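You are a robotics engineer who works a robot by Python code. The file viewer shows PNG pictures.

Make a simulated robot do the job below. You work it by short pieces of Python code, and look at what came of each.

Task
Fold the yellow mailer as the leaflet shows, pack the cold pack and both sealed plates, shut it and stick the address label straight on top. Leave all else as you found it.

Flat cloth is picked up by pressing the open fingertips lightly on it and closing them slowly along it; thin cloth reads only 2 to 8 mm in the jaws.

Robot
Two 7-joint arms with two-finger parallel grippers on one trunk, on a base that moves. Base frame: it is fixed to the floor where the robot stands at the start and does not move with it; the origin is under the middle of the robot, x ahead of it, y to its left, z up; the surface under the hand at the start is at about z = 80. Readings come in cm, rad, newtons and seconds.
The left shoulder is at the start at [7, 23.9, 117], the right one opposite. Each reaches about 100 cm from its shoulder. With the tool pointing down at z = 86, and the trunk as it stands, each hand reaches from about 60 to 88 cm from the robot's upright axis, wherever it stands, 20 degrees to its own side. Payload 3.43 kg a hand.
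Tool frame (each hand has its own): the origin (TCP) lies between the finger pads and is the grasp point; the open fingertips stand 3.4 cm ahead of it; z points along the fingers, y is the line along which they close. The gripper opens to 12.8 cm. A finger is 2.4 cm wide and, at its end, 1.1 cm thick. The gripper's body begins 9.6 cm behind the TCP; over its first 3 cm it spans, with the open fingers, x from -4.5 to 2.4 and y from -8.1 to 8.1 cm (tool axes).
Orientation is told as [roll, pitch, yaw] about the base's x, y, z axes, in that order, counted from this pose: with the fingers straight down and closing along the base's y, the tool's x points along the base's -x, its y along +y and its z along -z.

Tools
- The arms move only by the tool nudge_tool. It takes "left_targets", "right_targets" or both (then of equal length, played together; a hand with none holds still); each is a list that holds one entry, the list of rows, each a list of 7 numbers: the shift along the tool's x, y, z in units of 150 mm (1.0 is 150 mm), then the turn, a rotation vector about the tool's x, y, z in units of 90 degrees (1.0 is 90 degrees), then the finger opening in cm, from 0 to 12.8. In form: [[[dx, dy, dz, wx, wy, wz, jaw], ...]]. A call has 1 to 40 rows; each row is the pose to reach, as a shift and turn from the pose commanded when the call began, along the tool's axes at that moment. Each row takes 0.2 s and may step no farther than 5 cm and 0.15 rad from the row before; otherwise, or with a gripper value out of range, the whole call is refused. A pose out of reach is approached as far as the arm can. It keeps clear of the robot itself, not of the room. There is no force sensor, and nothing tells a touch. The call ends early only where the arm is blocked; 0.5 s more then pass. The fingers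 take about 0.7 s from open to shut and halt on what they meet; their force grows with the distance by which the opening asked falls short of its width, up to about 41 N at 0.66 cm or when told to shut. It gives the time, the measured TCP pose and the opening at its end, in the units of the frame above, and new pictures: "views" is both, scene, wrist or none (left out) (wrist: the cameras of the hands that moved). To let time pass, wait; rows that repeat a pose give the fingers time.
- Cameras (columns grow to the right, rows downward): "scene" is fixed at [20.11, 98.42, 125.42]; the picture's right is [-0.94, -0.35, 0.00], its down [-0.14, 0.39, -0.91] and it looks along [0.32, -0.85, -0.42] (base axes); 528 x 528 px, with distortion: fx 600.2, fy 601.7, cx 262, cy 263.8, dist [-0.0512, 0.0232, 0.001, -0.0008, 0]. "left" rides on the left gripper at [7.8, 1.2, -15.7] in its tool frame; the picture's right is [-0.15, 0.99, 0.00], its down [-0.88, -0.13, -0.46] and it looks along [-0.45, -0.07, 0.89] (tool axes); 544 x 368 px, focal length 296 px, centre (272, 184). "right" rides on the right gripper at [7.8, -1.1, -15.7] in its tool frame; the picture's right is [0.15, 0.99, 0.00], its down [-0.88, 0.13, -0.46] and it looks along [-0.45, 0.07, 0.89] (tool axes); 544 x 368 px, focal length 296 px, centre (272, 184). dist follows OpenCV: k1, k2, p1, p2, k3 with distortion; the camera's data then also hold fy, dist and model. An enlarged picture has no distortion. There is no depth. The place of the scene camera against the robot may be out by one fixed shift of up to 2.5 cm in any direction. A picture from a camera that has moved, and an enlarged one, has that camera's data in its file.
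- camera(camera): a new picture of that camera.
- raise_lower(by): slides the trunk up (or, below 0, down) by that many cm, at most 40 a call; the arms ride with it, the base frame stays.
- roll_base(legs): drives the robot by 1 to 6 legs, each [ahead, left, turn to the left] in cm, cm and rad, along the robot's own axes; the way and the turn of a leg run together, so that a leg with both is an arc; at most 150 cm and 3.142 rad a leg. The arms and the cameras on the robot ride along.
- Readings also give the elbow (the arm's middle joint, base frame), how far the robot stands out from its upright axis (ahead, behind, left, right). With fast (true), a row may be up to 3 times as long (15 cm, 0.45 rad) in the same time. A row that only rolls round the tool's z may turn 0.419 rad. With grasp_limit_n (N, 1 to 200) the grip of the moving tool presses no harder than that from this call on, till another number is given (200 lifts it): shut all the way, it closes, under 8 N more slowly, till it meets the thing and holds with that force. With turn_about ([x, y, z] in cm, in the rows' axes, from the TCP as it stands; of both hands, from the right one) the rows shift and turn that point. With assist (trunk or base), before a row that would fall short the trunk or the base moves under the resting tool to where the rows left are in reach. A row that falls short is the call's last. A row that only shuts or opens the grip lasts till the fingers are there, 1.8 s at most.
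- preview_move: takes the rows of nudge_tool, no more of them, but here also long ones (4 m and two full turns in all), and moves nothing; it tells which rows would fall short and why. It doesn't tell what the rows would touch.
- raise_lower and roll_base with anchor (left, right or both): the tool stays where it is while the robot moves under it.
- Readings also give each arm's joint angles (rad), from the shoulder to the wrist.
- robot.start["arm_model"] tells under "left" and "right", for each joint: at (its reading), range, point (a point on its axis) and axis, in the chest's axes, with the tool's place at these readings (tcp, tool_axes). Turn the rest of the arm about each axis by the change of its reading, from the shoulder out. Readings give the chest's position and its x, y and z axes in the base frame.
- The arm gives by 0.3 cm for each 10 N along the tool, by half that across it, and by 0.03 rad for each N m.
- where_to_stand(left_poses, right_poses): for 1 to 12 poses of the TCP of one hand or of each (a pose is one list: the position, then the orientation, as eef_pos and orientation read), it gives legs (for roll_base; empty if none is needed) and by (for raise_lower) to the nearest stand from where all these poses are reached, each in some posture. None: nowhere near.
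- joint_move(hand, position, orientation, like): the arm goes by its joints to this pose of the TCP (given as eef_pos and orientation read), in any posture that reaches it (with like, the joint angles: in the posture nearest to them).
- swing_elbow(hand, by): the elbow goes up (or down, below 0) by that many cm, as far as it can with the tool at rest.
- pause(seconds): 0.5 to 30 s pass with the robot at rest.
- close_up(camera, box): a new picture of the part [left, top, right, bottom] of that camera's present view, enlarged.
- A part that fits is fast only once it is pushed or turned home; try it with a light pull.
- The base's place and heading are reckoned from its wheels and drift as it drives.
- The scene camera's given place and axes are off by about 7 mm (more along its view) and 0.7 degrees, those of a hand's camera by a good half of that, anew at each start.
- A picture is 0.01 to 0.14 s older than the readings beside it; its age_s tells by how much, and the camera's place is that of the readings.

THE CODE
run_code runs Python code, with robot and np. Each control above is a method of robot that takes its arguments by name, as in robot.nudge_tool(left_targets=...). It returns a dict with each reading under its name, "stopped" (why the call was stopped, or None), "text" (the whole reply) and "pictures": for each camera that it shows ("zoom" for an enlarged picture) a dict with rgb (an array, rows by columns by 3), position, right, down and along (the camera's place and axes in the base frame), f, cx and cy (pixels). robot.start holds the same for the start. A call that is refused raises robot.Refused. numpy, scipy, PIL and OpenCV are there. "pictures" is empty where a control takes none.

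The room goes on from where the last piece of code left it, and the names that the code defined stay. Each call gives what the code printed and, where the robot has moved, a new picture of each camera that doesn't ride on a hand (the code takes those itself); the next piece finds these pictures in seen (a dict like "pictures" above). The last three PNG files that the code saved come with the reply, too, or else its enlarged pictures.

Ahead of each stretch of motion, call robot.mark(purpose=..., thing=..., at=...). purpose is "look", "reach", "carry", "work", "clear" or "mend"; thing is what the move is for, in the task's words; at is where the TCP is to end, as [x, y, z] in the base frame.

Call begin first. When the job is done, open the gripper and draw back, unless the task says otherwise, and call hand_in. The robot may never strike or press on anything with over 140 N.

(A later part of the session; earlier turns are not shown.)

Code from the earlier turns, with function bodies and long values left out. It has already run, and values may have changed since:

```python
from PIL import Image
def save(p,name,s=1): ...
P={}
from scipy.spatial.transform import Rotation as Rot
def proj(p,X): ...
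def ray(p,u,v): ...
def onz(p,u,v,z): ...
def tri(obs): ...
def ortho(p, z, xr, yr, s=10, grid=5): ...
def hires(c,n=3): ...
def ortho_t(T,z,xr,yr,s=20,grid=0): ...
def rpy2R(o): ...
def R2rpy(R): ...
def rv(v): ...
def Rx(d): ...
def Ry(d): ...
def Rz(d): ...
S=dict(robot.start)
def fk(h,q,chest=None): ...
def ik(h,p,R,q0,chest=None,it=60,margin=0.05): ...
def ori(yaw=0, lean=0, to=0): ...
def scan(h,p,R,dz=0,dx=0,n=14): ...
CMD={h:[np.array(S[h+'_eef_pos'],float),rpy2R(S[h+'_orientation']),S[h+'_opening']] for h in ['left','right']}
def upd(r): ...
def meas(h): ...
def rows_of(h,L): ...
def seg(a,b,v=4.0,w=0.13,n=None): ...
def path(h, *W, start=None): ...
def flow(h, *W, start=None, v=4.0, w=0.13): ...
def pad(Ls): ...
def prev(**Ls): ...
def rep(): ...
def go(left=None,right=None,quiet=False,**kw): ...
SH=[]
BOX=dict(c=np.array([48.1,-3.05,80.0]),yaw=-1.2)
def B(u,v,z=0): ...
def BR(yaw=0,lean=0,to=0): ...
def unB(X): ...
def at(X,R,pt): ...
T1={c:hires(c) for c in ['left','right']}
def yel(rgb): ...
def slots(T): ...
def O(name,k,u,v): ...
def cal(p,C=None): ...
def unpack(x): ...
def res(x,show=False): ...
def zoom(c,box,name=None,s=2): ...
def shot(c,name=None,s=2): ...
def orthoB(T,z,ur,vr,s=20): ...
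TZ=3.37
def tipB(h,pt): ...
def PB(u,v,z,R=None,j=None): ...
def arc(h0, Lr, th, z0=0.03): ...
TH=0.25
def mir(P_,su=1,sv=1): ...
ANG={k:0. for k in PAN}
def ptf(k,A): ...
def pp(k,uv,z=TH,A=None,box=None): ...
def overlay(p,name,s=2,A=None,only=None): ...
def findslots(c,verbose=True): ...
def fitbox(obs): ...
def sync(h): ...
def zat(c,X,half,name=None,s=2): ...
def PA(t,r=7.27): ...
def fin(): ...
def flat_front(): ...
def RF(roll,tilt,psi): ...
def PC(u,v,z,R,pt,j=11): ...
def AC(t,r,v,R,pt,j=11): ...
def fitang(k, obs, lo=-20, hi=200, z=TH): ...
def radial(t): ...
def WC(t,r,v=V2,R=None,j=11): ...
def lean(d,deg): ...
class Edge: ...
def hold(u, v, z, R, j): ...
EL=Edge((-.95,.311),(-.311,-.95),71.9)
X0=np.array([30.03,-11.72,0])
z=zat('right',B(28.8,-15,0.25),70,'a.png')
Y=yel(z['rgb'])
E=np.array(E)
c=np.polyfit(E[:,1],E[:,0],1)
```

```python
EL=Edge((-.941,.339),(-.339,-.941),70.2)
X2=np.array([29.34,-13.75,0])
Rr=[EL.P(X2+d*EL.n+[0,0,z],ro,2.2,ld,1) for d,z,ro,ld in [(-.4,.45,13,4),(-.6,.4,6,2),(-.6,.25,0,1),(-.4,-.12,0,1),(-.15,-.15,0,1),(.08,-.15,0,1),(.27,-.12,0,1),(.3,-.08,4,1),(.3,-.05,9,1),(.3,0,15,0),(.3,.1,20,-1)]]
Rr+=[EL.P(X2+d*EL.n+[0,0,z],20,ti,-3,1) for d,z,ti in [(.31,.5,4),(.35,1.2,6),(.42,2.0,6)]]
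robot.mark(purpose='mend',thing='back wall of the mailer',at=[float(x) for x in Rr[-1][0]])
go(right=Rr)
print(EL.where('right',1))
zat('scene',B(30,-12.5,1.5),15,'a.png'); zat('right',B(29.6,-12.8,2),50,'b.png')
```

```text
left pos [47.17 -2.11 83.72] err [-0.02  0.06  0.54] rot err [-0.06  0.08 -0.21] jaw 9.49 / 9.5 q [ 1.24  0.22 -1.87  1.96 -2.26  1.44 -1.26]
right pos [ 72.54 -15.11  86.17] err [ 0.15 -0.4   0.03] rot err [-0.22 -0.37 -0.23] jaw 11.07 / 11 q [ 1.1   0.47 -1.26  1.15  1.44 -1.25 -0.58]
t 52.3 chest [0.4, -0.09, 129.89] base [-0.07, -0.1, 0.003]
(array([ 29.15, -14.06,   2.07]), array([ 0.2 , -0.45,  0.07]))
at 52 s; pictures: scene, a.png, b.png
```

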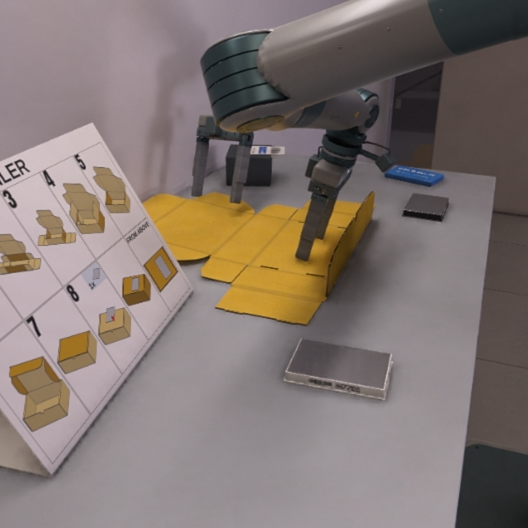

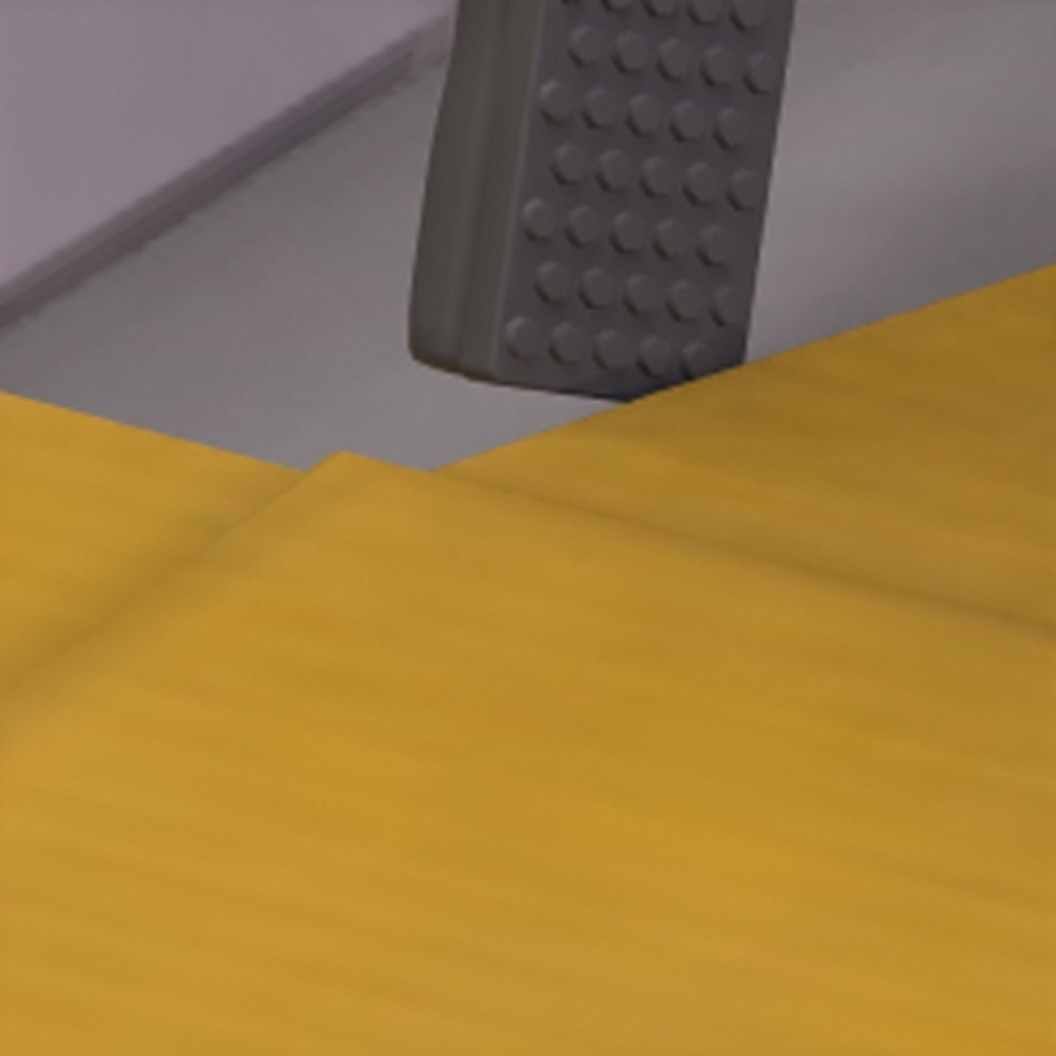

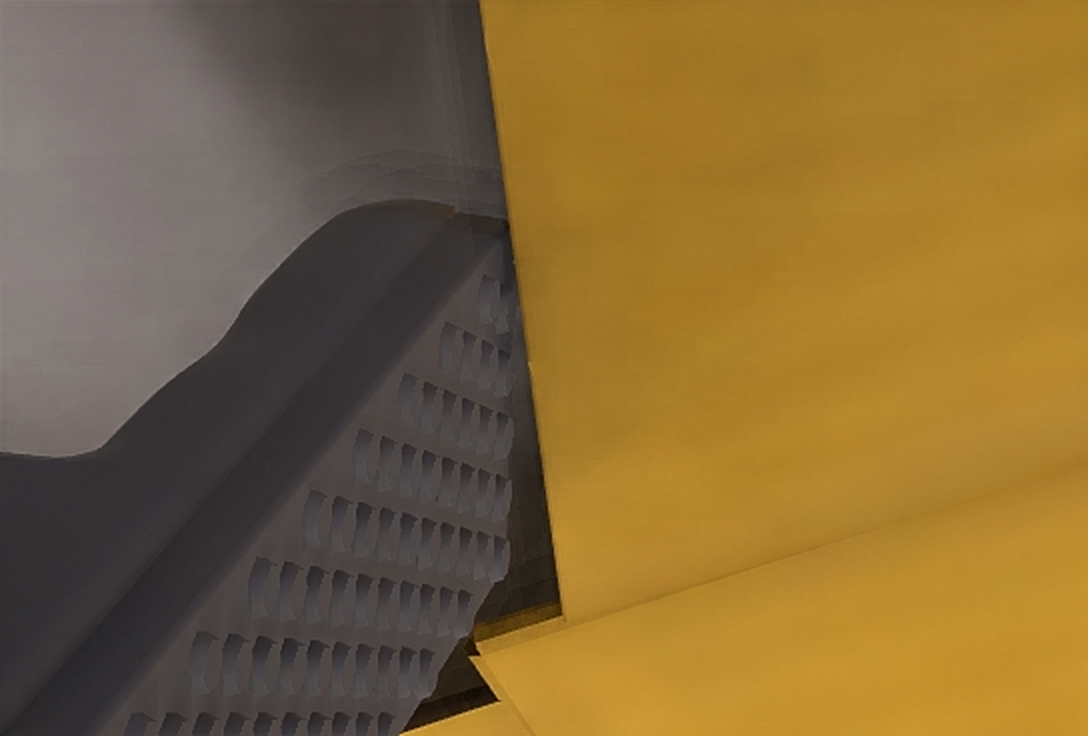

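```python
def flatB(k,uv,z,A):
    R,t=ptf(k,A); return R@np.r_[uv,z]+t
def lidpt(a,b,d=3,uv=(29.34,-13.75)):
    A=dict(ANG,back=a,lid=b,dR=d); return flatB('dR',uv,0,A)
def inward(X,dl):
    w=np.array([7.88-X[0],0,.12-X[2]]); w/=np.linalg.norm(w); return X+dl*(w+[0,.3,0])
Rr=[]
for a,b,d,dl,ti in [(5.5,5,2,.27,8),(8,7,2.5,.24,11),(11,9.5,3,.2,14),(14,12,3.5,.18,17),(17,14,4,.16,20)]:
    X=inward(lidpt(a,b,d),dl); Rr.append(EL.P(X,20,ti,-3,1,up=.12)); print(X,unB(Rr[-1][0]+Rr[-1][1]@[0,0,-23.6]))
robot.mark(purpose='work',thing='back wall of the mailer',at=[float(x) for x in Rr[-1][0]])
if prev(right=Rr):
    go(right=Rr); print(EL.where('right',1))
    ANG.update(back=17,lid=14,dR=4)
    zs=zoom('scene',[120,110,310,300]); overlay(zs,'a.png'); zat('scene',B(*X),15,'b.png')
```

```text
[ 28.81 -13.67   3.31] [ 24.46 -20.43  29.54]
[ 28.56 -13.68   4.72] [ 25.5  -20.91  31.  ]
[ 28.12 -13.69   6.39] [ 26.36 -21.39  32.67]
[ 27.52 -13.7    8.02] [ 27.05 -21.86  34.21]
[ 26.85 -13.7    9.48] [ 27.66 -22.33  35.51]
preview 5 every row is in reach
left pos [47.17 -2.17 83.93] err [-0.02  0.    0.75] rot err [-0.11  0.19 -0.34] jaw 9.49 / 9.5 q [ 1.24  0.22 -1.87  1.96 -2.26  1.44 -1.26]
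right pos [ 71.43 -15.4   94.59] err [ 0.06 -0.25 -0.01] rot err [-0.24  0.04 -0.06] jaw 11.05 / 11 q [ 1.21  0.44 -1.2   1.03  1.67 -1.52 -0.6 ]
t 53.8 chest [0.39, -0.09, 129.88] base [-0.07, -0.1, 0.003]
(array([ 26.9 , -13.93,   9.36]), array([ 0.08, -0.28, -0.02]))
at 54 s; pictures: scene, a.png, b.png
```

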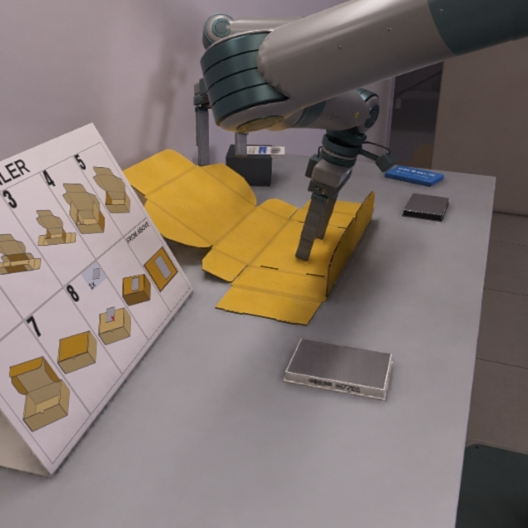

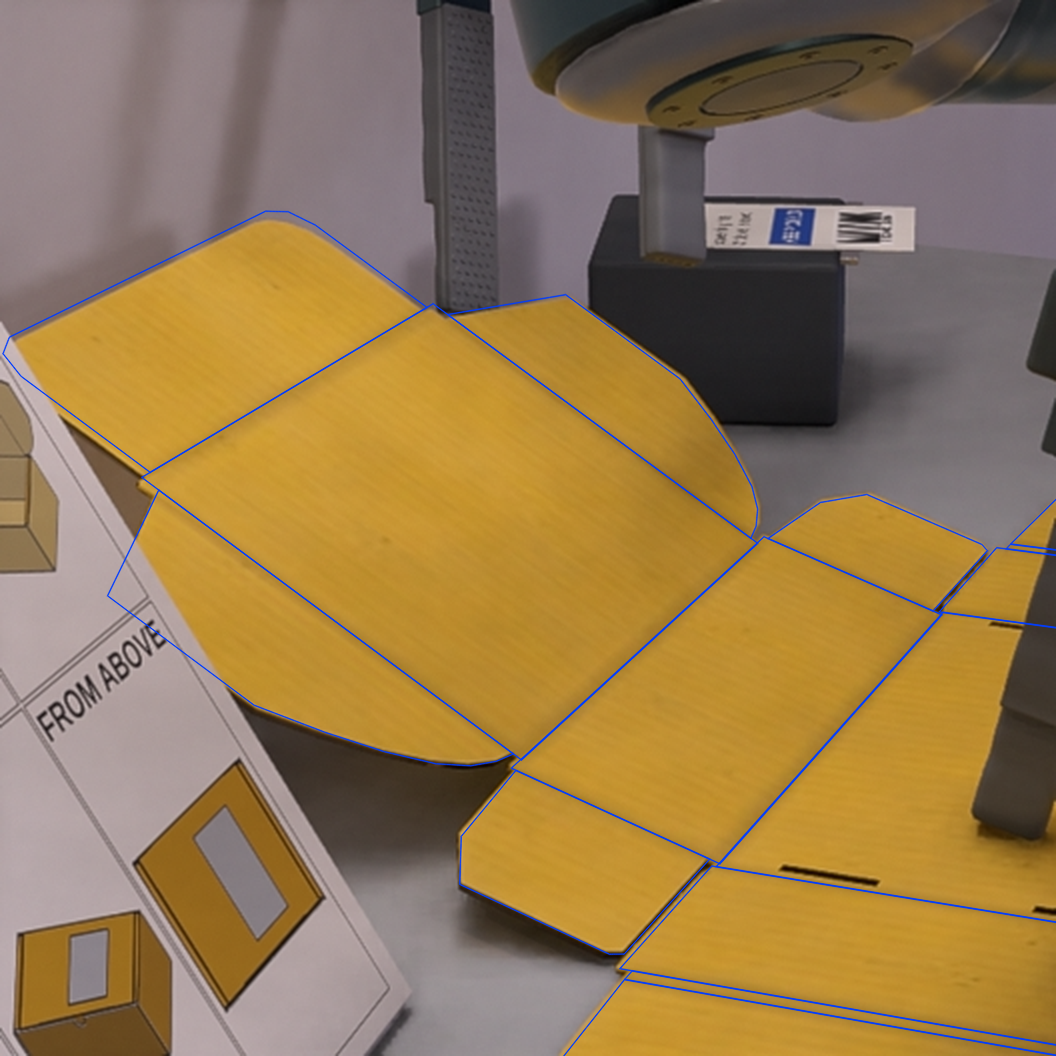

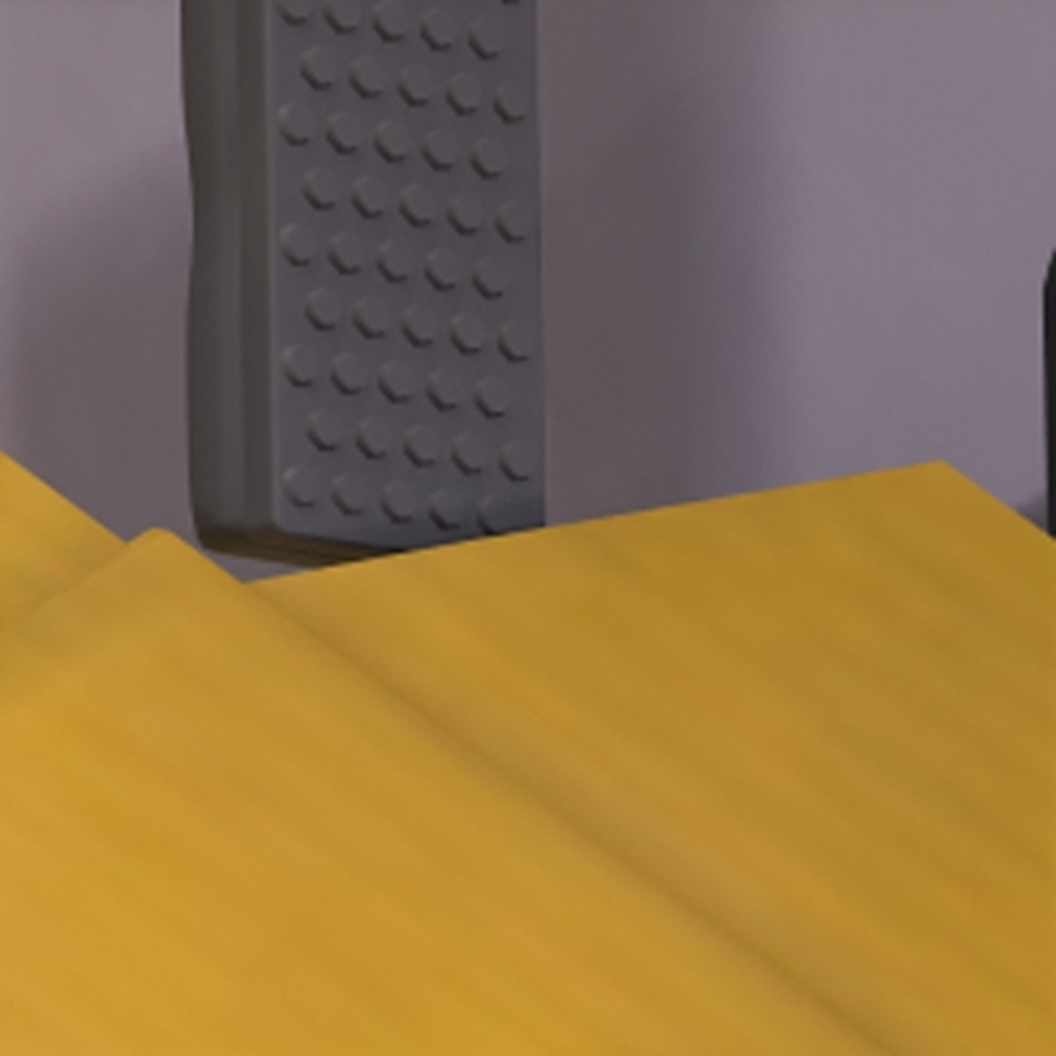

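```python
Rr=[]
for a,b,d,dl,ti in [(21,15.5,4,.2,24),(26,17,4,.24,27),(31,18,4,.3,30),(36,19,4,.45,33),(41,19.5,4,.7,35)]:
    X=inward(lidpt(a,b,d),dl); Rr.append(EL.P(X,20,ti,-3,1,up=.12)); print(X,unB(Rr[-1][0]+Rr[-1][1]@[0,0,-23.6]))
robot.mark(purpose='work',thing='back wall of the mailer',at=[float(x) for x in Rr[-1][0]])
if prev(right=Rr):
    go(right=Rr); print(EL.where('right',1))
    ANG.update(back=41,lid=19.5,dR=4)
    zs=zoom('scene',[130,80,340,290]); overlay(zs,'a.png'); overlay(shot('right'),'b.png')
```

```text
[ 25.9  -13.69  11.05] [ 28.42 -22.93  36.76]
[ 24.6  -13.68  12.83] [ 28.38 -23.37  38.21]
[ 23.21 -13.66  14.35] [ 28.23 -23.8   39.34]
[ 21.61 -13.62  15.66] [ 27.85 -24.19  40.19]
[ 19.96 -13.54  16.65] [ 26.99 -24.41  40.84]
preview 5 every row is in reach
left pos [47.18 -2.17 83.93] err [-0.01  0.    0.75] rot err [-0.11  0.19 -0.28] jaw 9.49 / 9.5 q [ 1.24  0.22 -1.87  1.96 -2.26  1.43 -1.26]
right pos [ 65.98 -15.68 102.71] err [ 0.11 -0.15  0.11] rot err [-0.31 -0.31  0.09] jaw 11.04 / 11 q [ 1.24  0.5  -1.13  1.12  1.88 -1.74 -0.44]
t 55.2 chest [0.51, -0.17, 130.14] base [-0.07, -0.1, 0.003]
(array([ 20.07, -13.67,  16.67]), array([ 0.16, -0.18,  0.11]))
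at 55 s; pictures: scene, a.png, b.png
```

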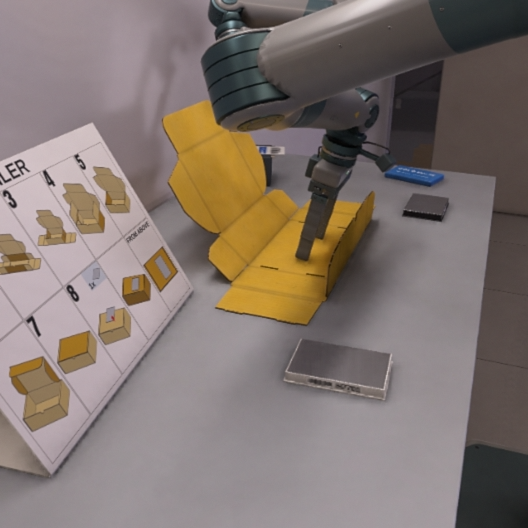

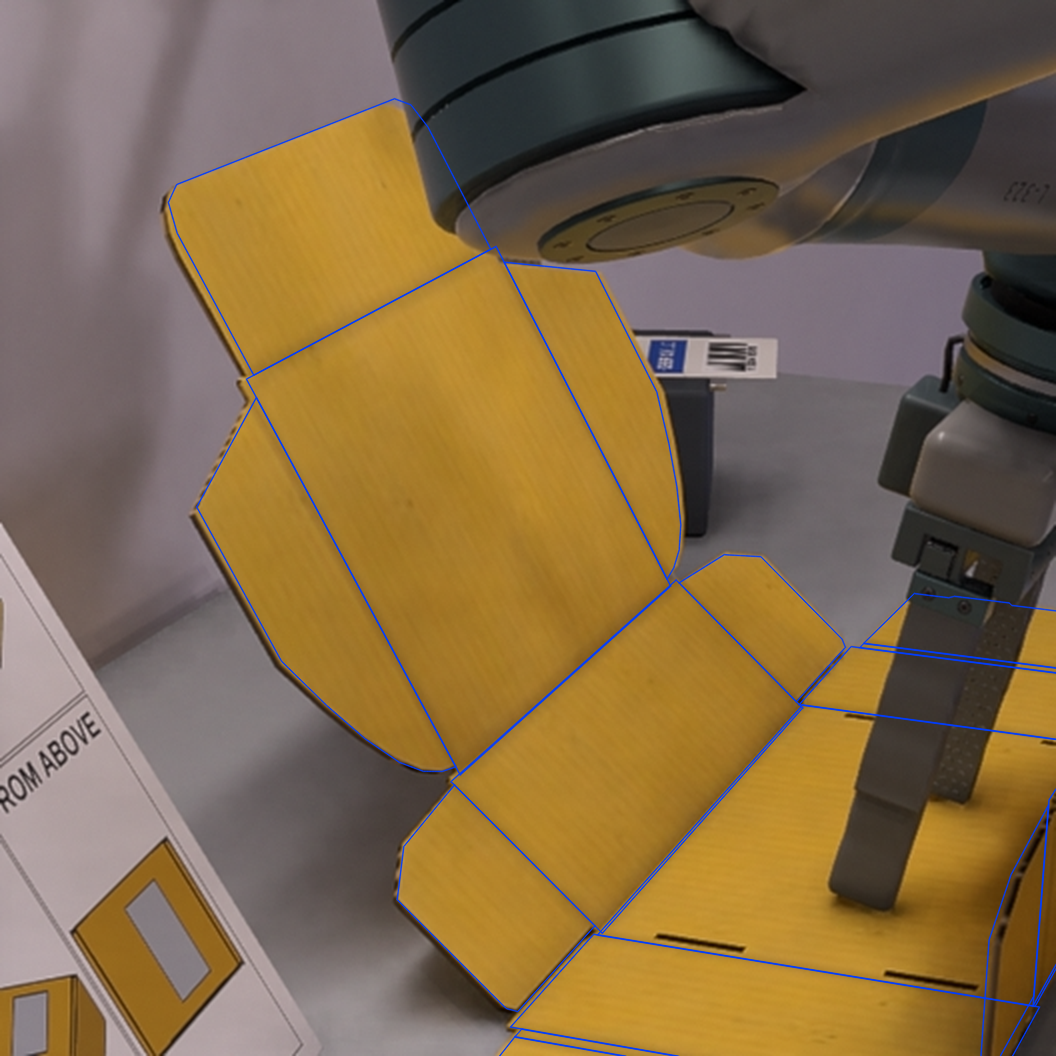

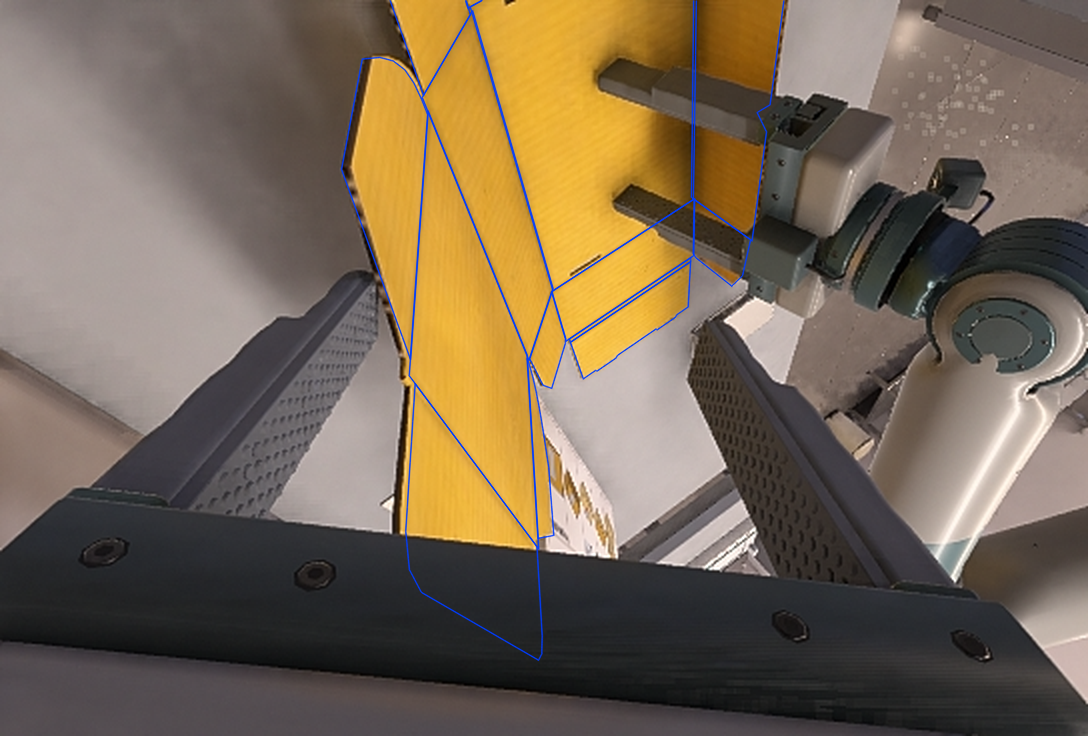

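```python
def onpanel(k,uv,A,rho,gam,j,side=0.0,sgn=-1):
    # far finger's pad edge on the outer face of panel k; tool points down the panel, rolled by rho toward the side sgn
    Rp,t=ptf(k,A); X=Rp@np.r_[uv,side]+t
    zt=np.array([-np.cos(np.radians(rho)),-sgn*np.sin(np.radians(rho)),0]); m=np.array([0,0,1.])
    z2=zt*np.cos(np.radians(gam))+m*np.sin(np.radians(gam)); y2=m*np.cos(np.radians(gam))-zt*np.sin(np.radians(gam))
    R=Rz(BOX['yaw'])@Rp@np.c_[np.cross(y2,z2),y2,z2]
    return (at(B(*X),R,[0,-j/2,TZ]),R,j)
W=[]
for a,b,uv,rho,gam,j in [(46,18,(27.2,-11.3),28,6,10.5),(53,17,(25,-10.3),36,8,9.5),(61,16,(22.5,-10),44,8,8.5),(69,13,(20,-10),52,8,7),(76,9,(17.5,-10),60,7,5.5),(82,5,(15.2,-10),63,5,4.5),(86,3,(13.1,-9.8),60,3,3.5)]:
    W.append(onpanel('lid' if uv[0]>15.42 else 'back',uv,dict(ANG,back=a,lid=b),rho,gam,j))
print(np.degrees(Rot.from_matrix(W[0][1]@CMD['right'][1].T).as_rotvec()),W[0][0]-CMD['right'][0])
Rr=path('right',*[w+(2.5,) for w in W])
def sim(h,L,every=1):
    q=np.array(S[h+'_joint angles']); out=[]
    for i,(p,R,j) in enumerate(L):
        q,e,el=ik(h,p,R,q,margin=0.02)
        if i%every==0 or i==len(L)-1: print(i,'err %.3f'%e,'q',q,'elbow',el,'wrist',unB(p+R@[0,0,-23.6]))
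sim('right',Rr,3); prev(right=Rr)
def pinchP(a,j): 
    p,R,_=onpanel('back',(13.1,-9.8),dict(ANG,back=a),60,0,0,side=TH/2); return (p,R,j)
R2=path('right',*[pinchP(a,0) for a in (86,100,115,130,138)],start=Rr[-1])
prev(right=Rr+R2)
```

```text
[ 8.78 -6.27 20.07] [-2.23 -0.65 -1.36]
0 err 0.000 q [ 1.23  0.49 -1.13  1.1   1.88 -1.76 -0.55] elbow [ 44.48 -41.47 118.33] wrist [ 26.97 -24.42  40.31]
3 err 0.000 q [ 1.2   0.48 -1.12  1.09  1.88 -1.82 -0.85] elbow [ 44.31 -41.2  117.44] wrist [ 26.83 -24.15  38.86]
6 err 0.000 q [ 1.02  0.64 -1.02  1.39  1.91 -1.57 -0.88] elbow [ 38.64 -47.27 112.73] wrist [ 19.85 -27.7   34.61]
9 err 0.000 q [ 0.8   0.74 -0.92  1.52  1.95 -1.35 -1.08] elbow [ 32.59 -50.8  108.47] wrist [ 13.96 -31.43  28.22]
12 err 0.000 q [ 0.62  0.73 -0.84  1.45  2.05 -1.25 -1.31] elbow [ 28.46 -50.64 104.24] wrist [ 10.84 -34.11  19.51]
13 err 0.000 q [ 0.59  0.75 -0.85  1.51  1.96 -1.15 -1.32] elbow [ 27.3  -51.17 103.86] wrist [  8.98 -33.2   18.83]
preview 14 every row is in reach
preview 25 every row is in reach
at 55 s; pictures: scene
```

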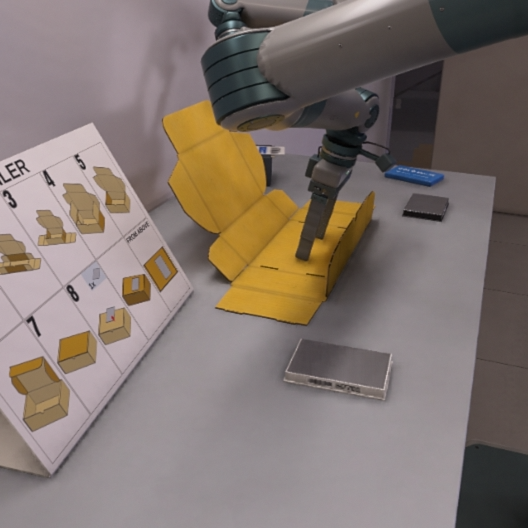

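```python
robot.mark(purpose='work',thing='back wall of the mailer',at=[float(x) for x in Rr[-1][0]])
go(right=Rr); ANG.update(back=86,lid=3,dR=0)
zs=zoom('scene',[170,70,390,290]); overlay(zs,'a.png'); overlay(shot('right'),'b.png'); overlay(shot('left'),'c.png')
```

```text
left pos [47.18 -2.17 83.93] err [-0.01  0.    0.75] rot err [-0.    0.19 -0.31] jaw 9.49 / 9.5 q [ 1.24  0.22 -1.87  1.96 -2.26  1.43 -1.26]
right pos [ 55.09 -16.04  87.35] err [ 0.06 -0.13  0.26] rot err [ 0.22 -0.06 -0.24] jaw 3.55 / 3.5 q [ 0.59  0.76 -0.85  1.53  1.97 -1.14 -1.31]
t 58.5 chest [0.36, -0.22, 129.78] base [-0.07, -0.1, 0.003]
at 58 s; pictures: scene, a.png, b.png, c.png
```

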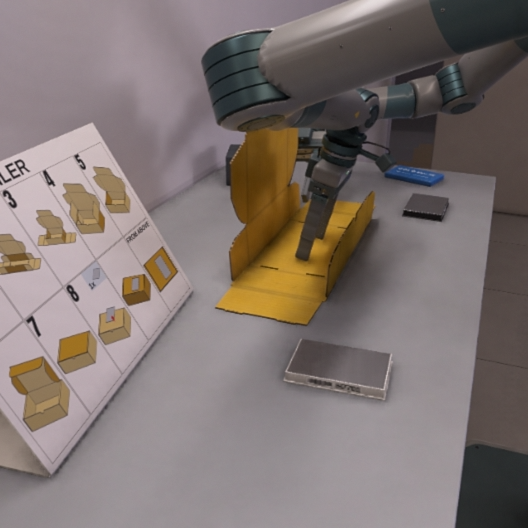

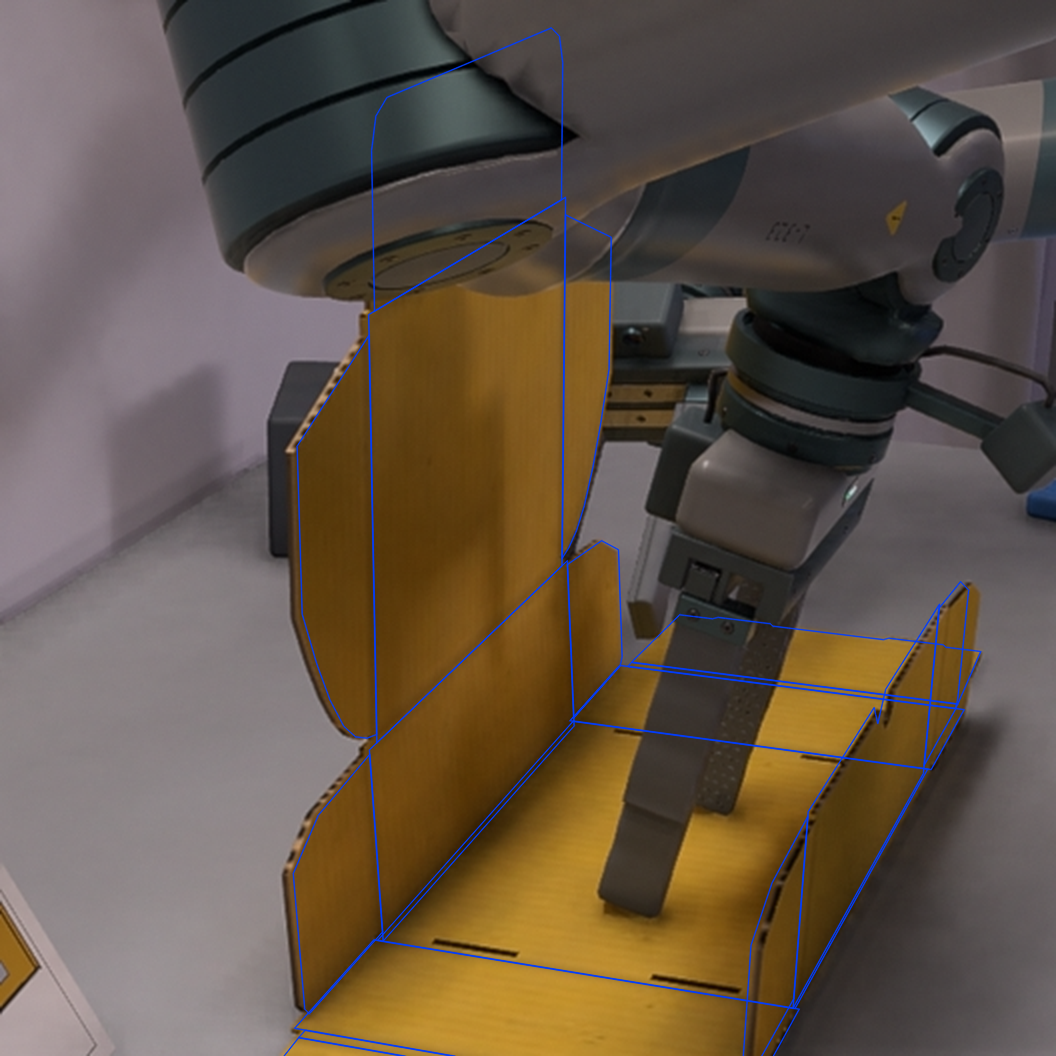

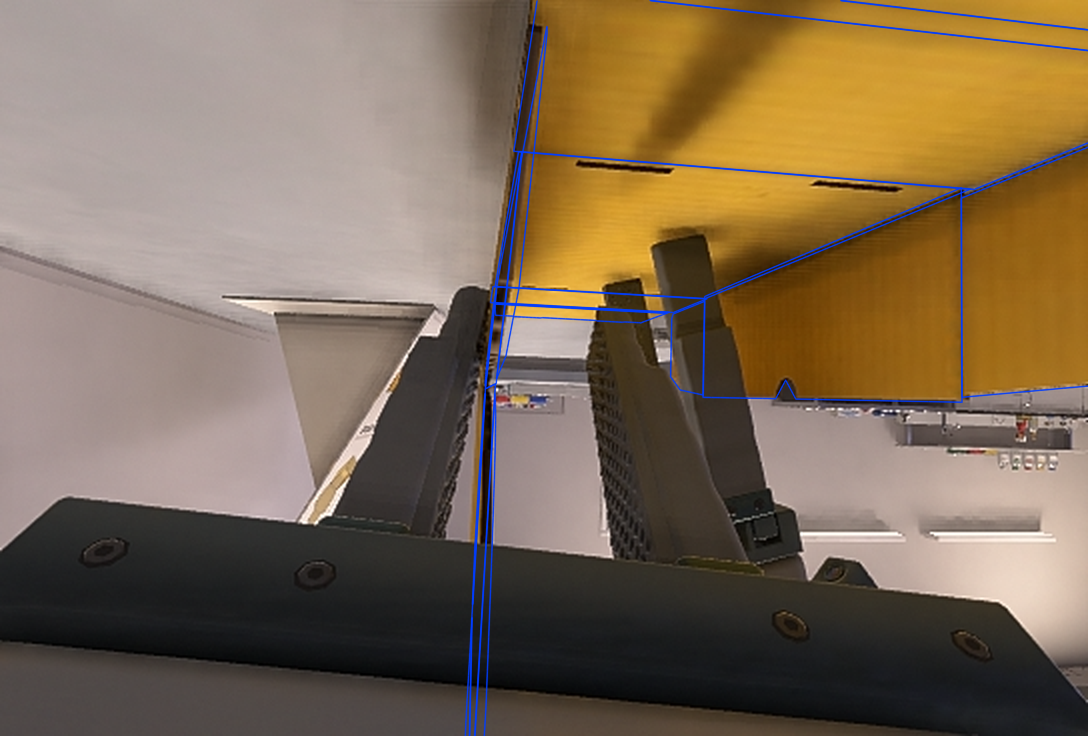

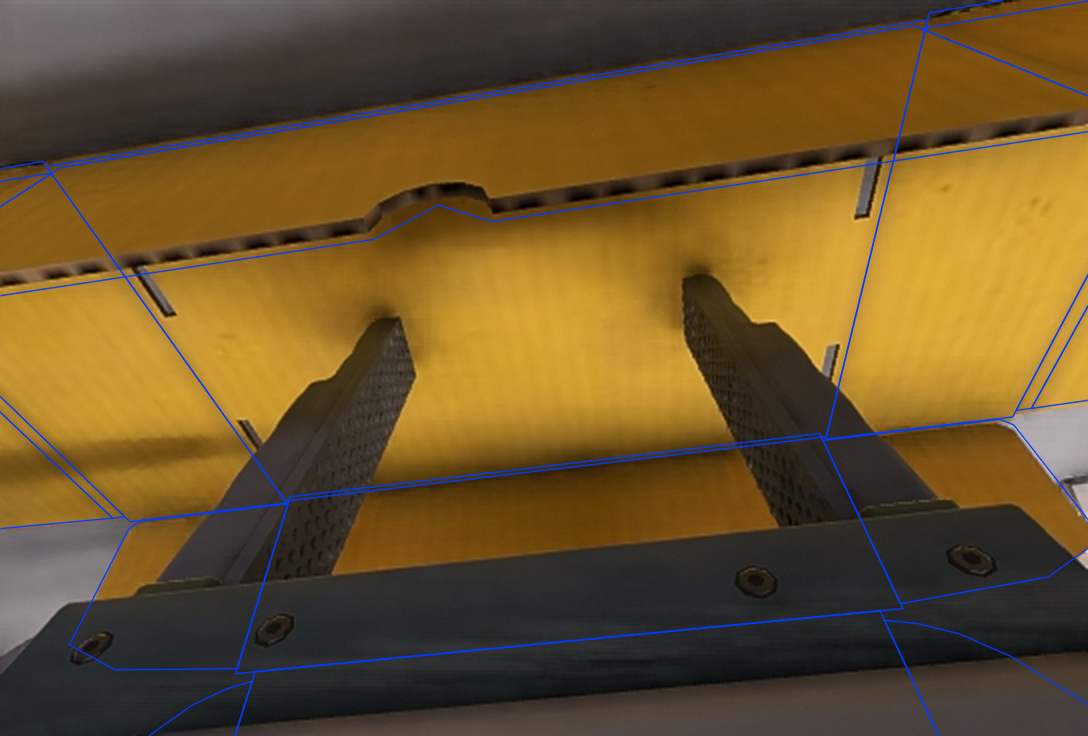

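```python
def pinchP(a,j=0,gam=0):
    p,R,_=onpanel('back',(13.1,-9.3),dict(ANG,back=a),62,gam,0,side=TH/2); return (p,R,j)
a=CMD['right']; w1=onpanel('back',(13.1,-9.3),dict(ANG,back=86),62,2,3.5)
Rr=[w1]+seg(w1,pinchP(86,.25),n=3)+[pinchP(86,0)]
robot.mark(purpose='work',thing='back wall of the mailer',at=[float(x) for x in Rr[-1][0]])
go(right=Rr)
RE={'left':BR(0,40,90),'right':BR(0,40,-90)}
def tipP(X,R,j,pt=(0,0,TZ)): return (at(B(*X),R,pt),R,j)
l0=tuple(CMD['left'])
L=flow('left',(l0[0]+[0,.3,2.5],l0[1],9),tipP((-1,9,7),BR(0,18,120),4),tipP((-5,19,10.5),BR(0,34,95),0),tipP((-10.5,21,8.5),RE['left'],0))
sim('left',L,4)
robot.mark(purpose='reach',thing='front left ear of the mailer',at=[float(x) for x in L[-1][0]])
if prev(left=L):
    go(left=L); overlay(zoom('scene',[170,70,390,290]),'a.png'); overlay(shot('left'),'b.png')
```

```text
left pos [47.16 -2.16 83.93] err [-0.03  0.01  0.75] rot err [ 0.   -0.04 -0.02] jaw 9.48 / 9.5 q [ 1.24  0.22 -1.87  1.96 -2.26  1.43 -1.26]
right pos [ 56.36 -15.63  86.94] err [-0.1  -0.25  0.1 ] rot err [0.22 0.14 0.04] jaw 0.24 / 0 q [ 0.57  0.73 -0.82  1.5   1.97 -1.11 -1.34]
t 59.7 chest [0.31, -0.25, 129.78] base [-0.08, -0.1, 0.003]
0 err 0.000 q [ 1.27  0.26 -1.84  2.01 -2.22  1.42 -1.27] elbow [ 47.01  32.01 116.61] wrist [-6.28  2.6  29.51]
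4 err 0.001 q [ 1.3   0.91 -1.77  2.27 -2.01  0.91 -1.7 ] elbow [ 34.51  55.79 121.42] wrist [-5.29 27.1  33.59]
7 err 0.000 q [ 1.2   1.21 -1.84  2.29 -1.68  0.59 -2.21] elbow [ 23.38  62.93 122.4 ] wrist [-10.5   38.34  29.16]
preview 8 every row is in reach
left pos [37.24 20.19 90.9 ] err [-0.1   0.27 -0.11] rot err [-0.45 -0.23 -0.2 ] jaw 0.0 / 0.0 q [ 1.22  1.22 -1.89  2.3  -1.69  0.56 -2.22]
right pos [ 56.38 -15.49  87.01] err [-0.08 -0.11  0.17] rot err [0.06 0.27 0.24] jaw 0.24 / 0 q [ 0.58  0.74 -0.84  1.5   1.98 -1.1  -1.34]
t 62.5 chest [0.34, 0.07, 129.82] base [-0.07, -0.1, 0.003]
at 62 s; pictures: scene, a.png, b.png
```

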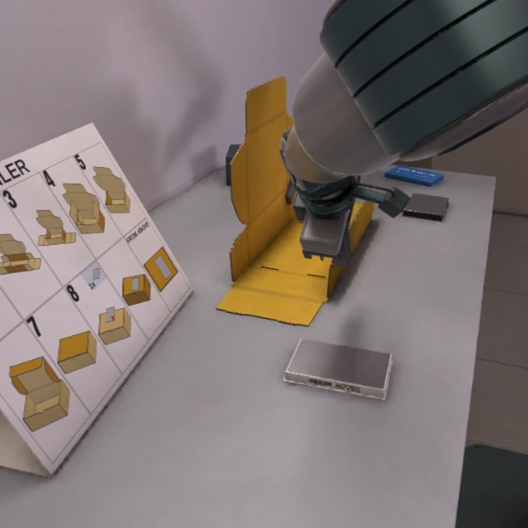

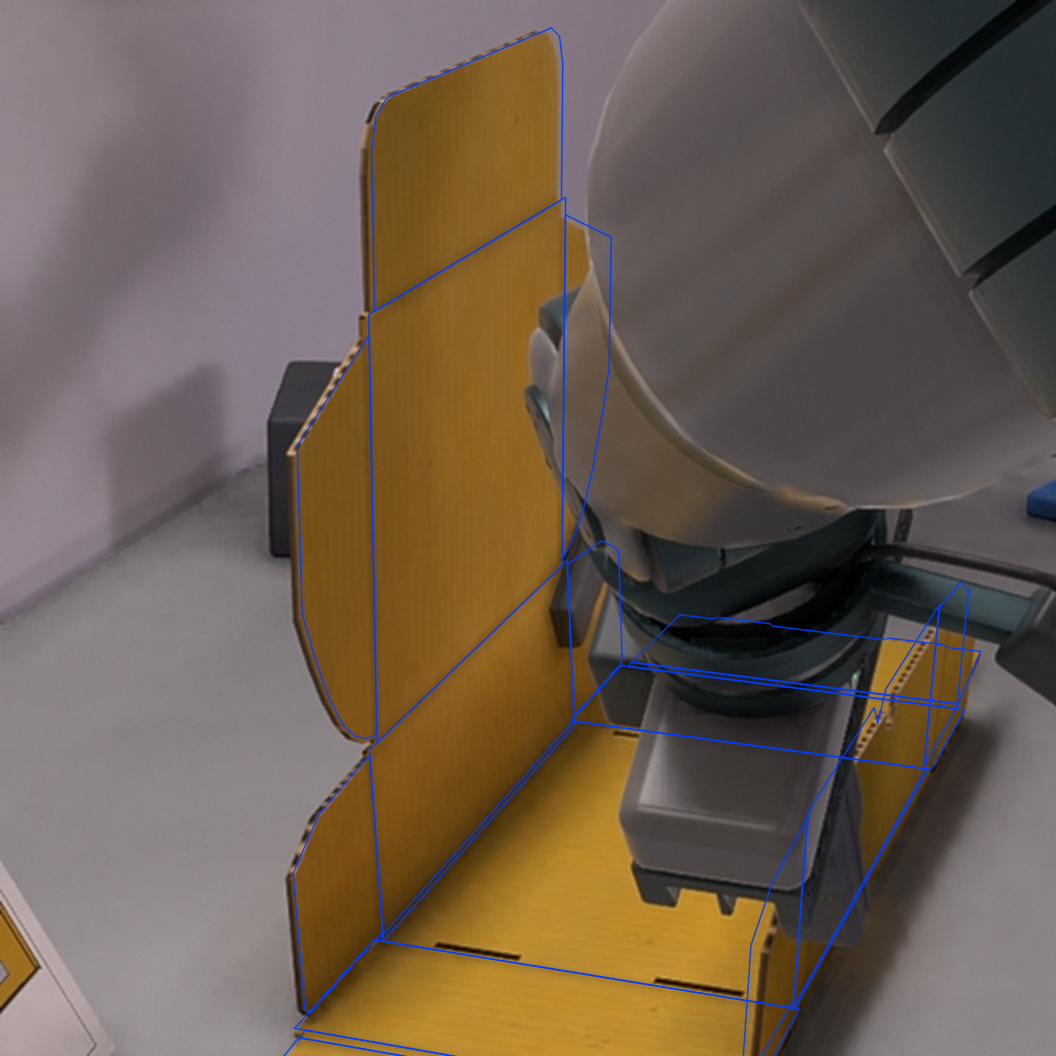

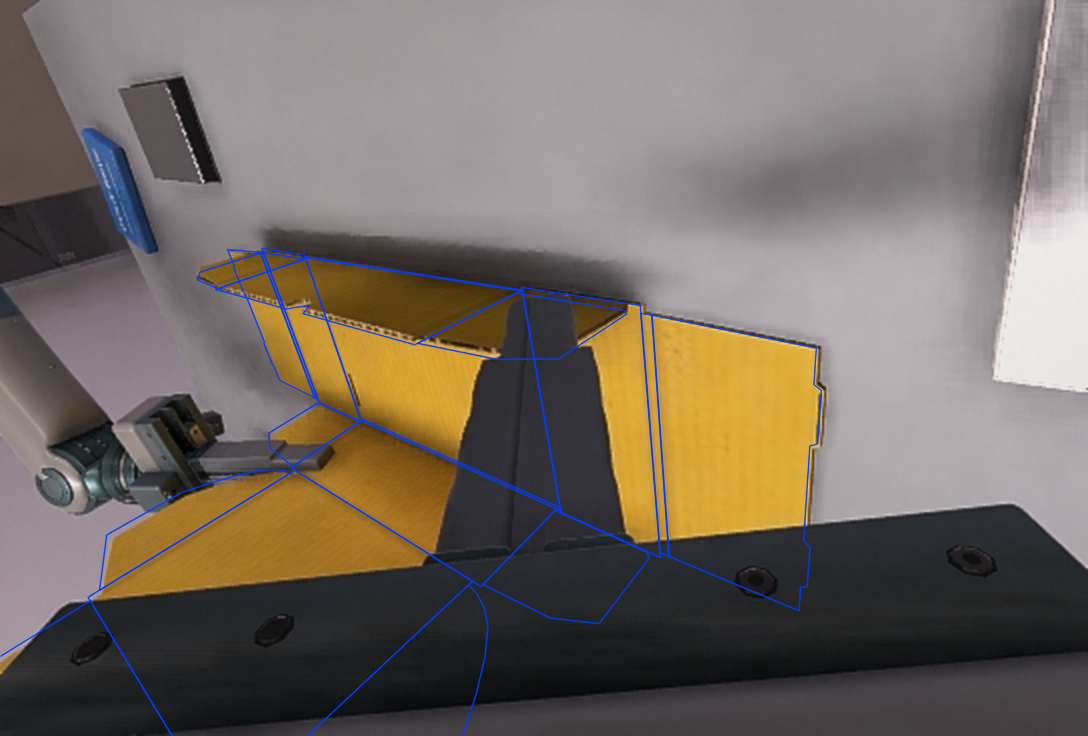

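```python
Rr=[pinchP(a) for a in [92,99,106,113,120,127,133,136]]
robot.mark(purpose='work',thing='back wall of the mailer',at=[float(x) for x in Rr[-1][0]])
if prev(right=Rr):
    go(right=Rr); ANG.update(back=136,lid=5)
    za=zoom('scene',[210,110,410,310]); overlay(za,'a.png'); pl_=shot('left'); overlay(pl_,'b.png'); pr_=shot('right'); overlay(pr_,'c.png')
```

```text
preview 8 every row is in reach
left pos [37.23 20.17 90.91] err [-0.11  0.25 -0.1 ] rot err [-0.45 -0.23 -0.2 ] jaw 0.0 / 0.0 q [ 1.22  1.22 -1.89  2.3  -1.69  0.56 -2.22]
right pos [ 51.08 -15.69  84.91] err [-0.01 -0.27  0.13] rot err [-0.11  0.7  -0.32] jaw 0.24 / 0 q [ 0.14  0.78 -0.59  1.8   1.87 -0.66 -2.15]
t 64.5 chest [0.33, 0.11, 129.97] base [-0.07, -0.1, 0.003]
at 65 s; pictures: scene, a.png, b.png, c.png
```

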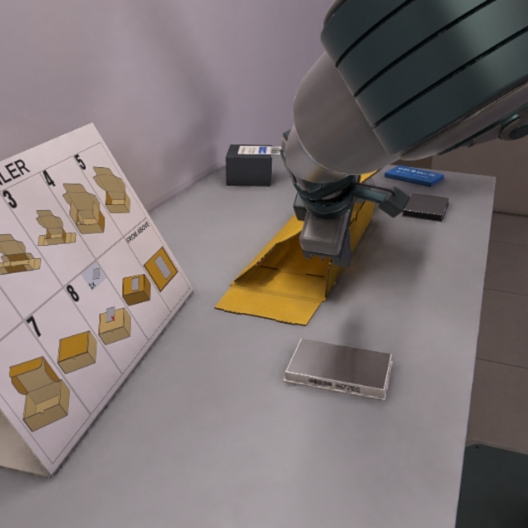

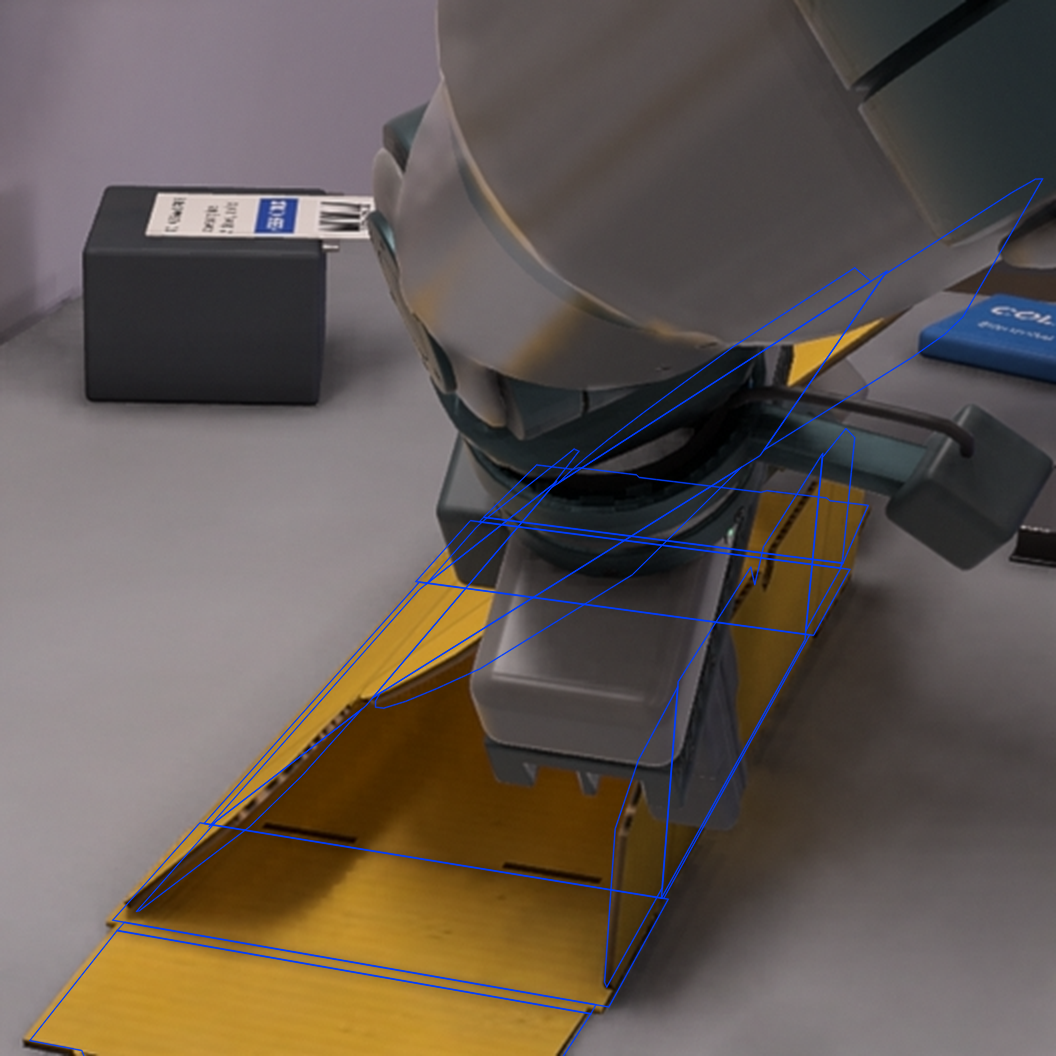

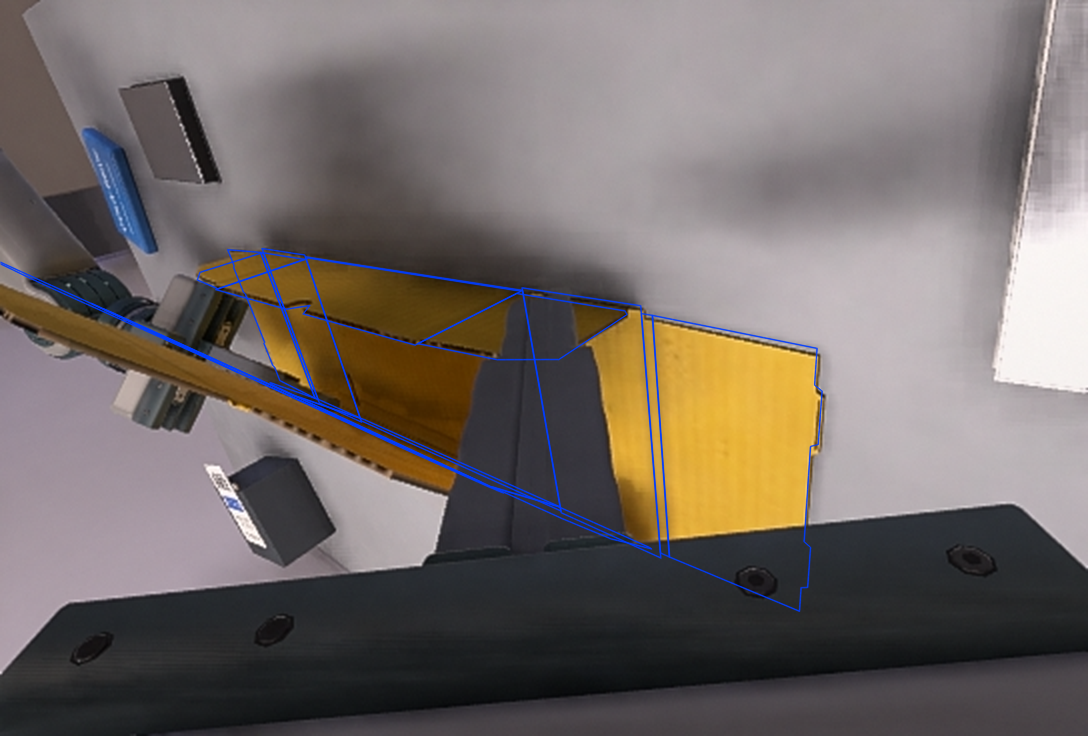

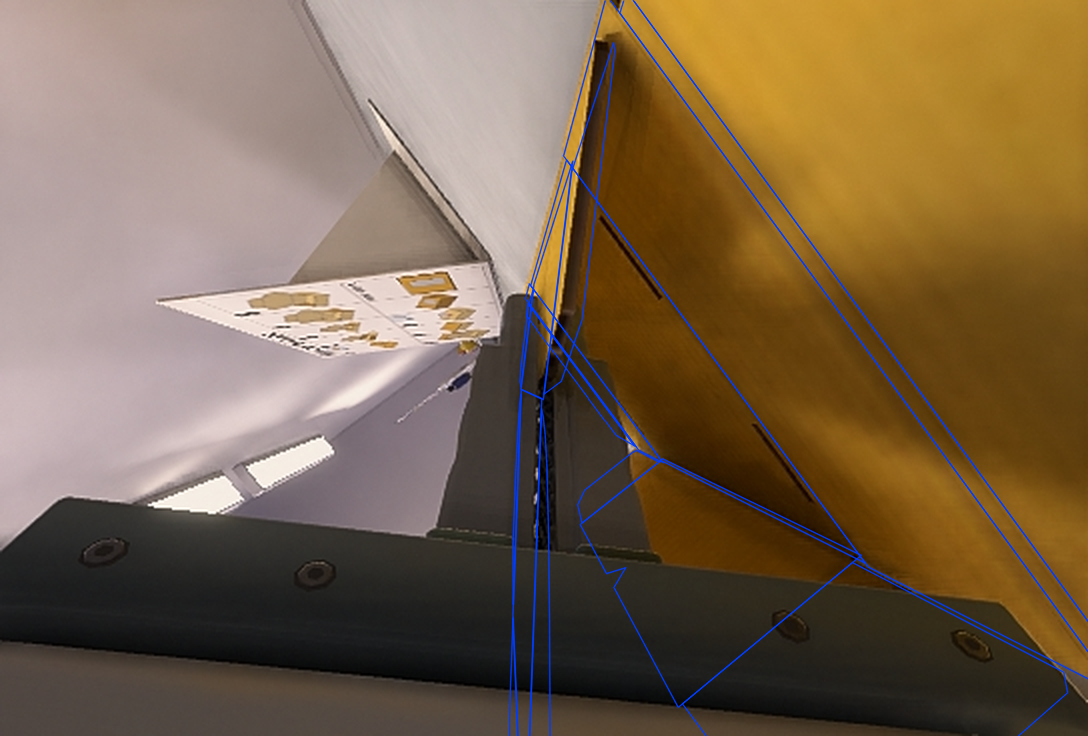

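```python
z=zoom('right',[125,125,255,190]); Image.fromarray(z['rgb']).rotate(-90,expand=True).resize((1472,816),Image.LANCZOS).save('a.png')
z2=zoom('right',[140,150,240,185]); Image.fromarray(z2['rgb']).rotate(-90,expand=True).resize((1472,816),Image.LANCZOS).save('b.png')
Rr=[pinchP(a) for a in [129,121,113,105,98,92,89]]
robot.mark(purpose='work',thing='back wall of the mailer',at=[float(x) for x in Rr[-1][0]])
go(right=Rr); ANG.update(back=89,lid=3)
za=zoom('scene',[170,70,410,310]); overlay(za,'c.png')
```

```text
left pos [37.25 20.18 90.91] err [-0.09  0.26 -0.1 ] rot err [-0.45 -0.23 -0.2 ] jaw 0.0 / 0.0 q [ 1.22  1.22 -1.89  2.3  -1.7   0.56 -2.22]
right pos [ 56.08 -15.51  87.  ] err [-0.02 -0.13  0.14] rot err [ 0.02  0.32 -0.17] jaw 0.24 / 0 q [ 0.56  0.75 -0.84  1.54  1.97 -1.06 -1.37]
t 66.3 chest [0.49, 0.03, 130.08] base [-0.07, -0.1, 0.003]
at 66 s; pictures: scene, a.png, b.png, c.png
```

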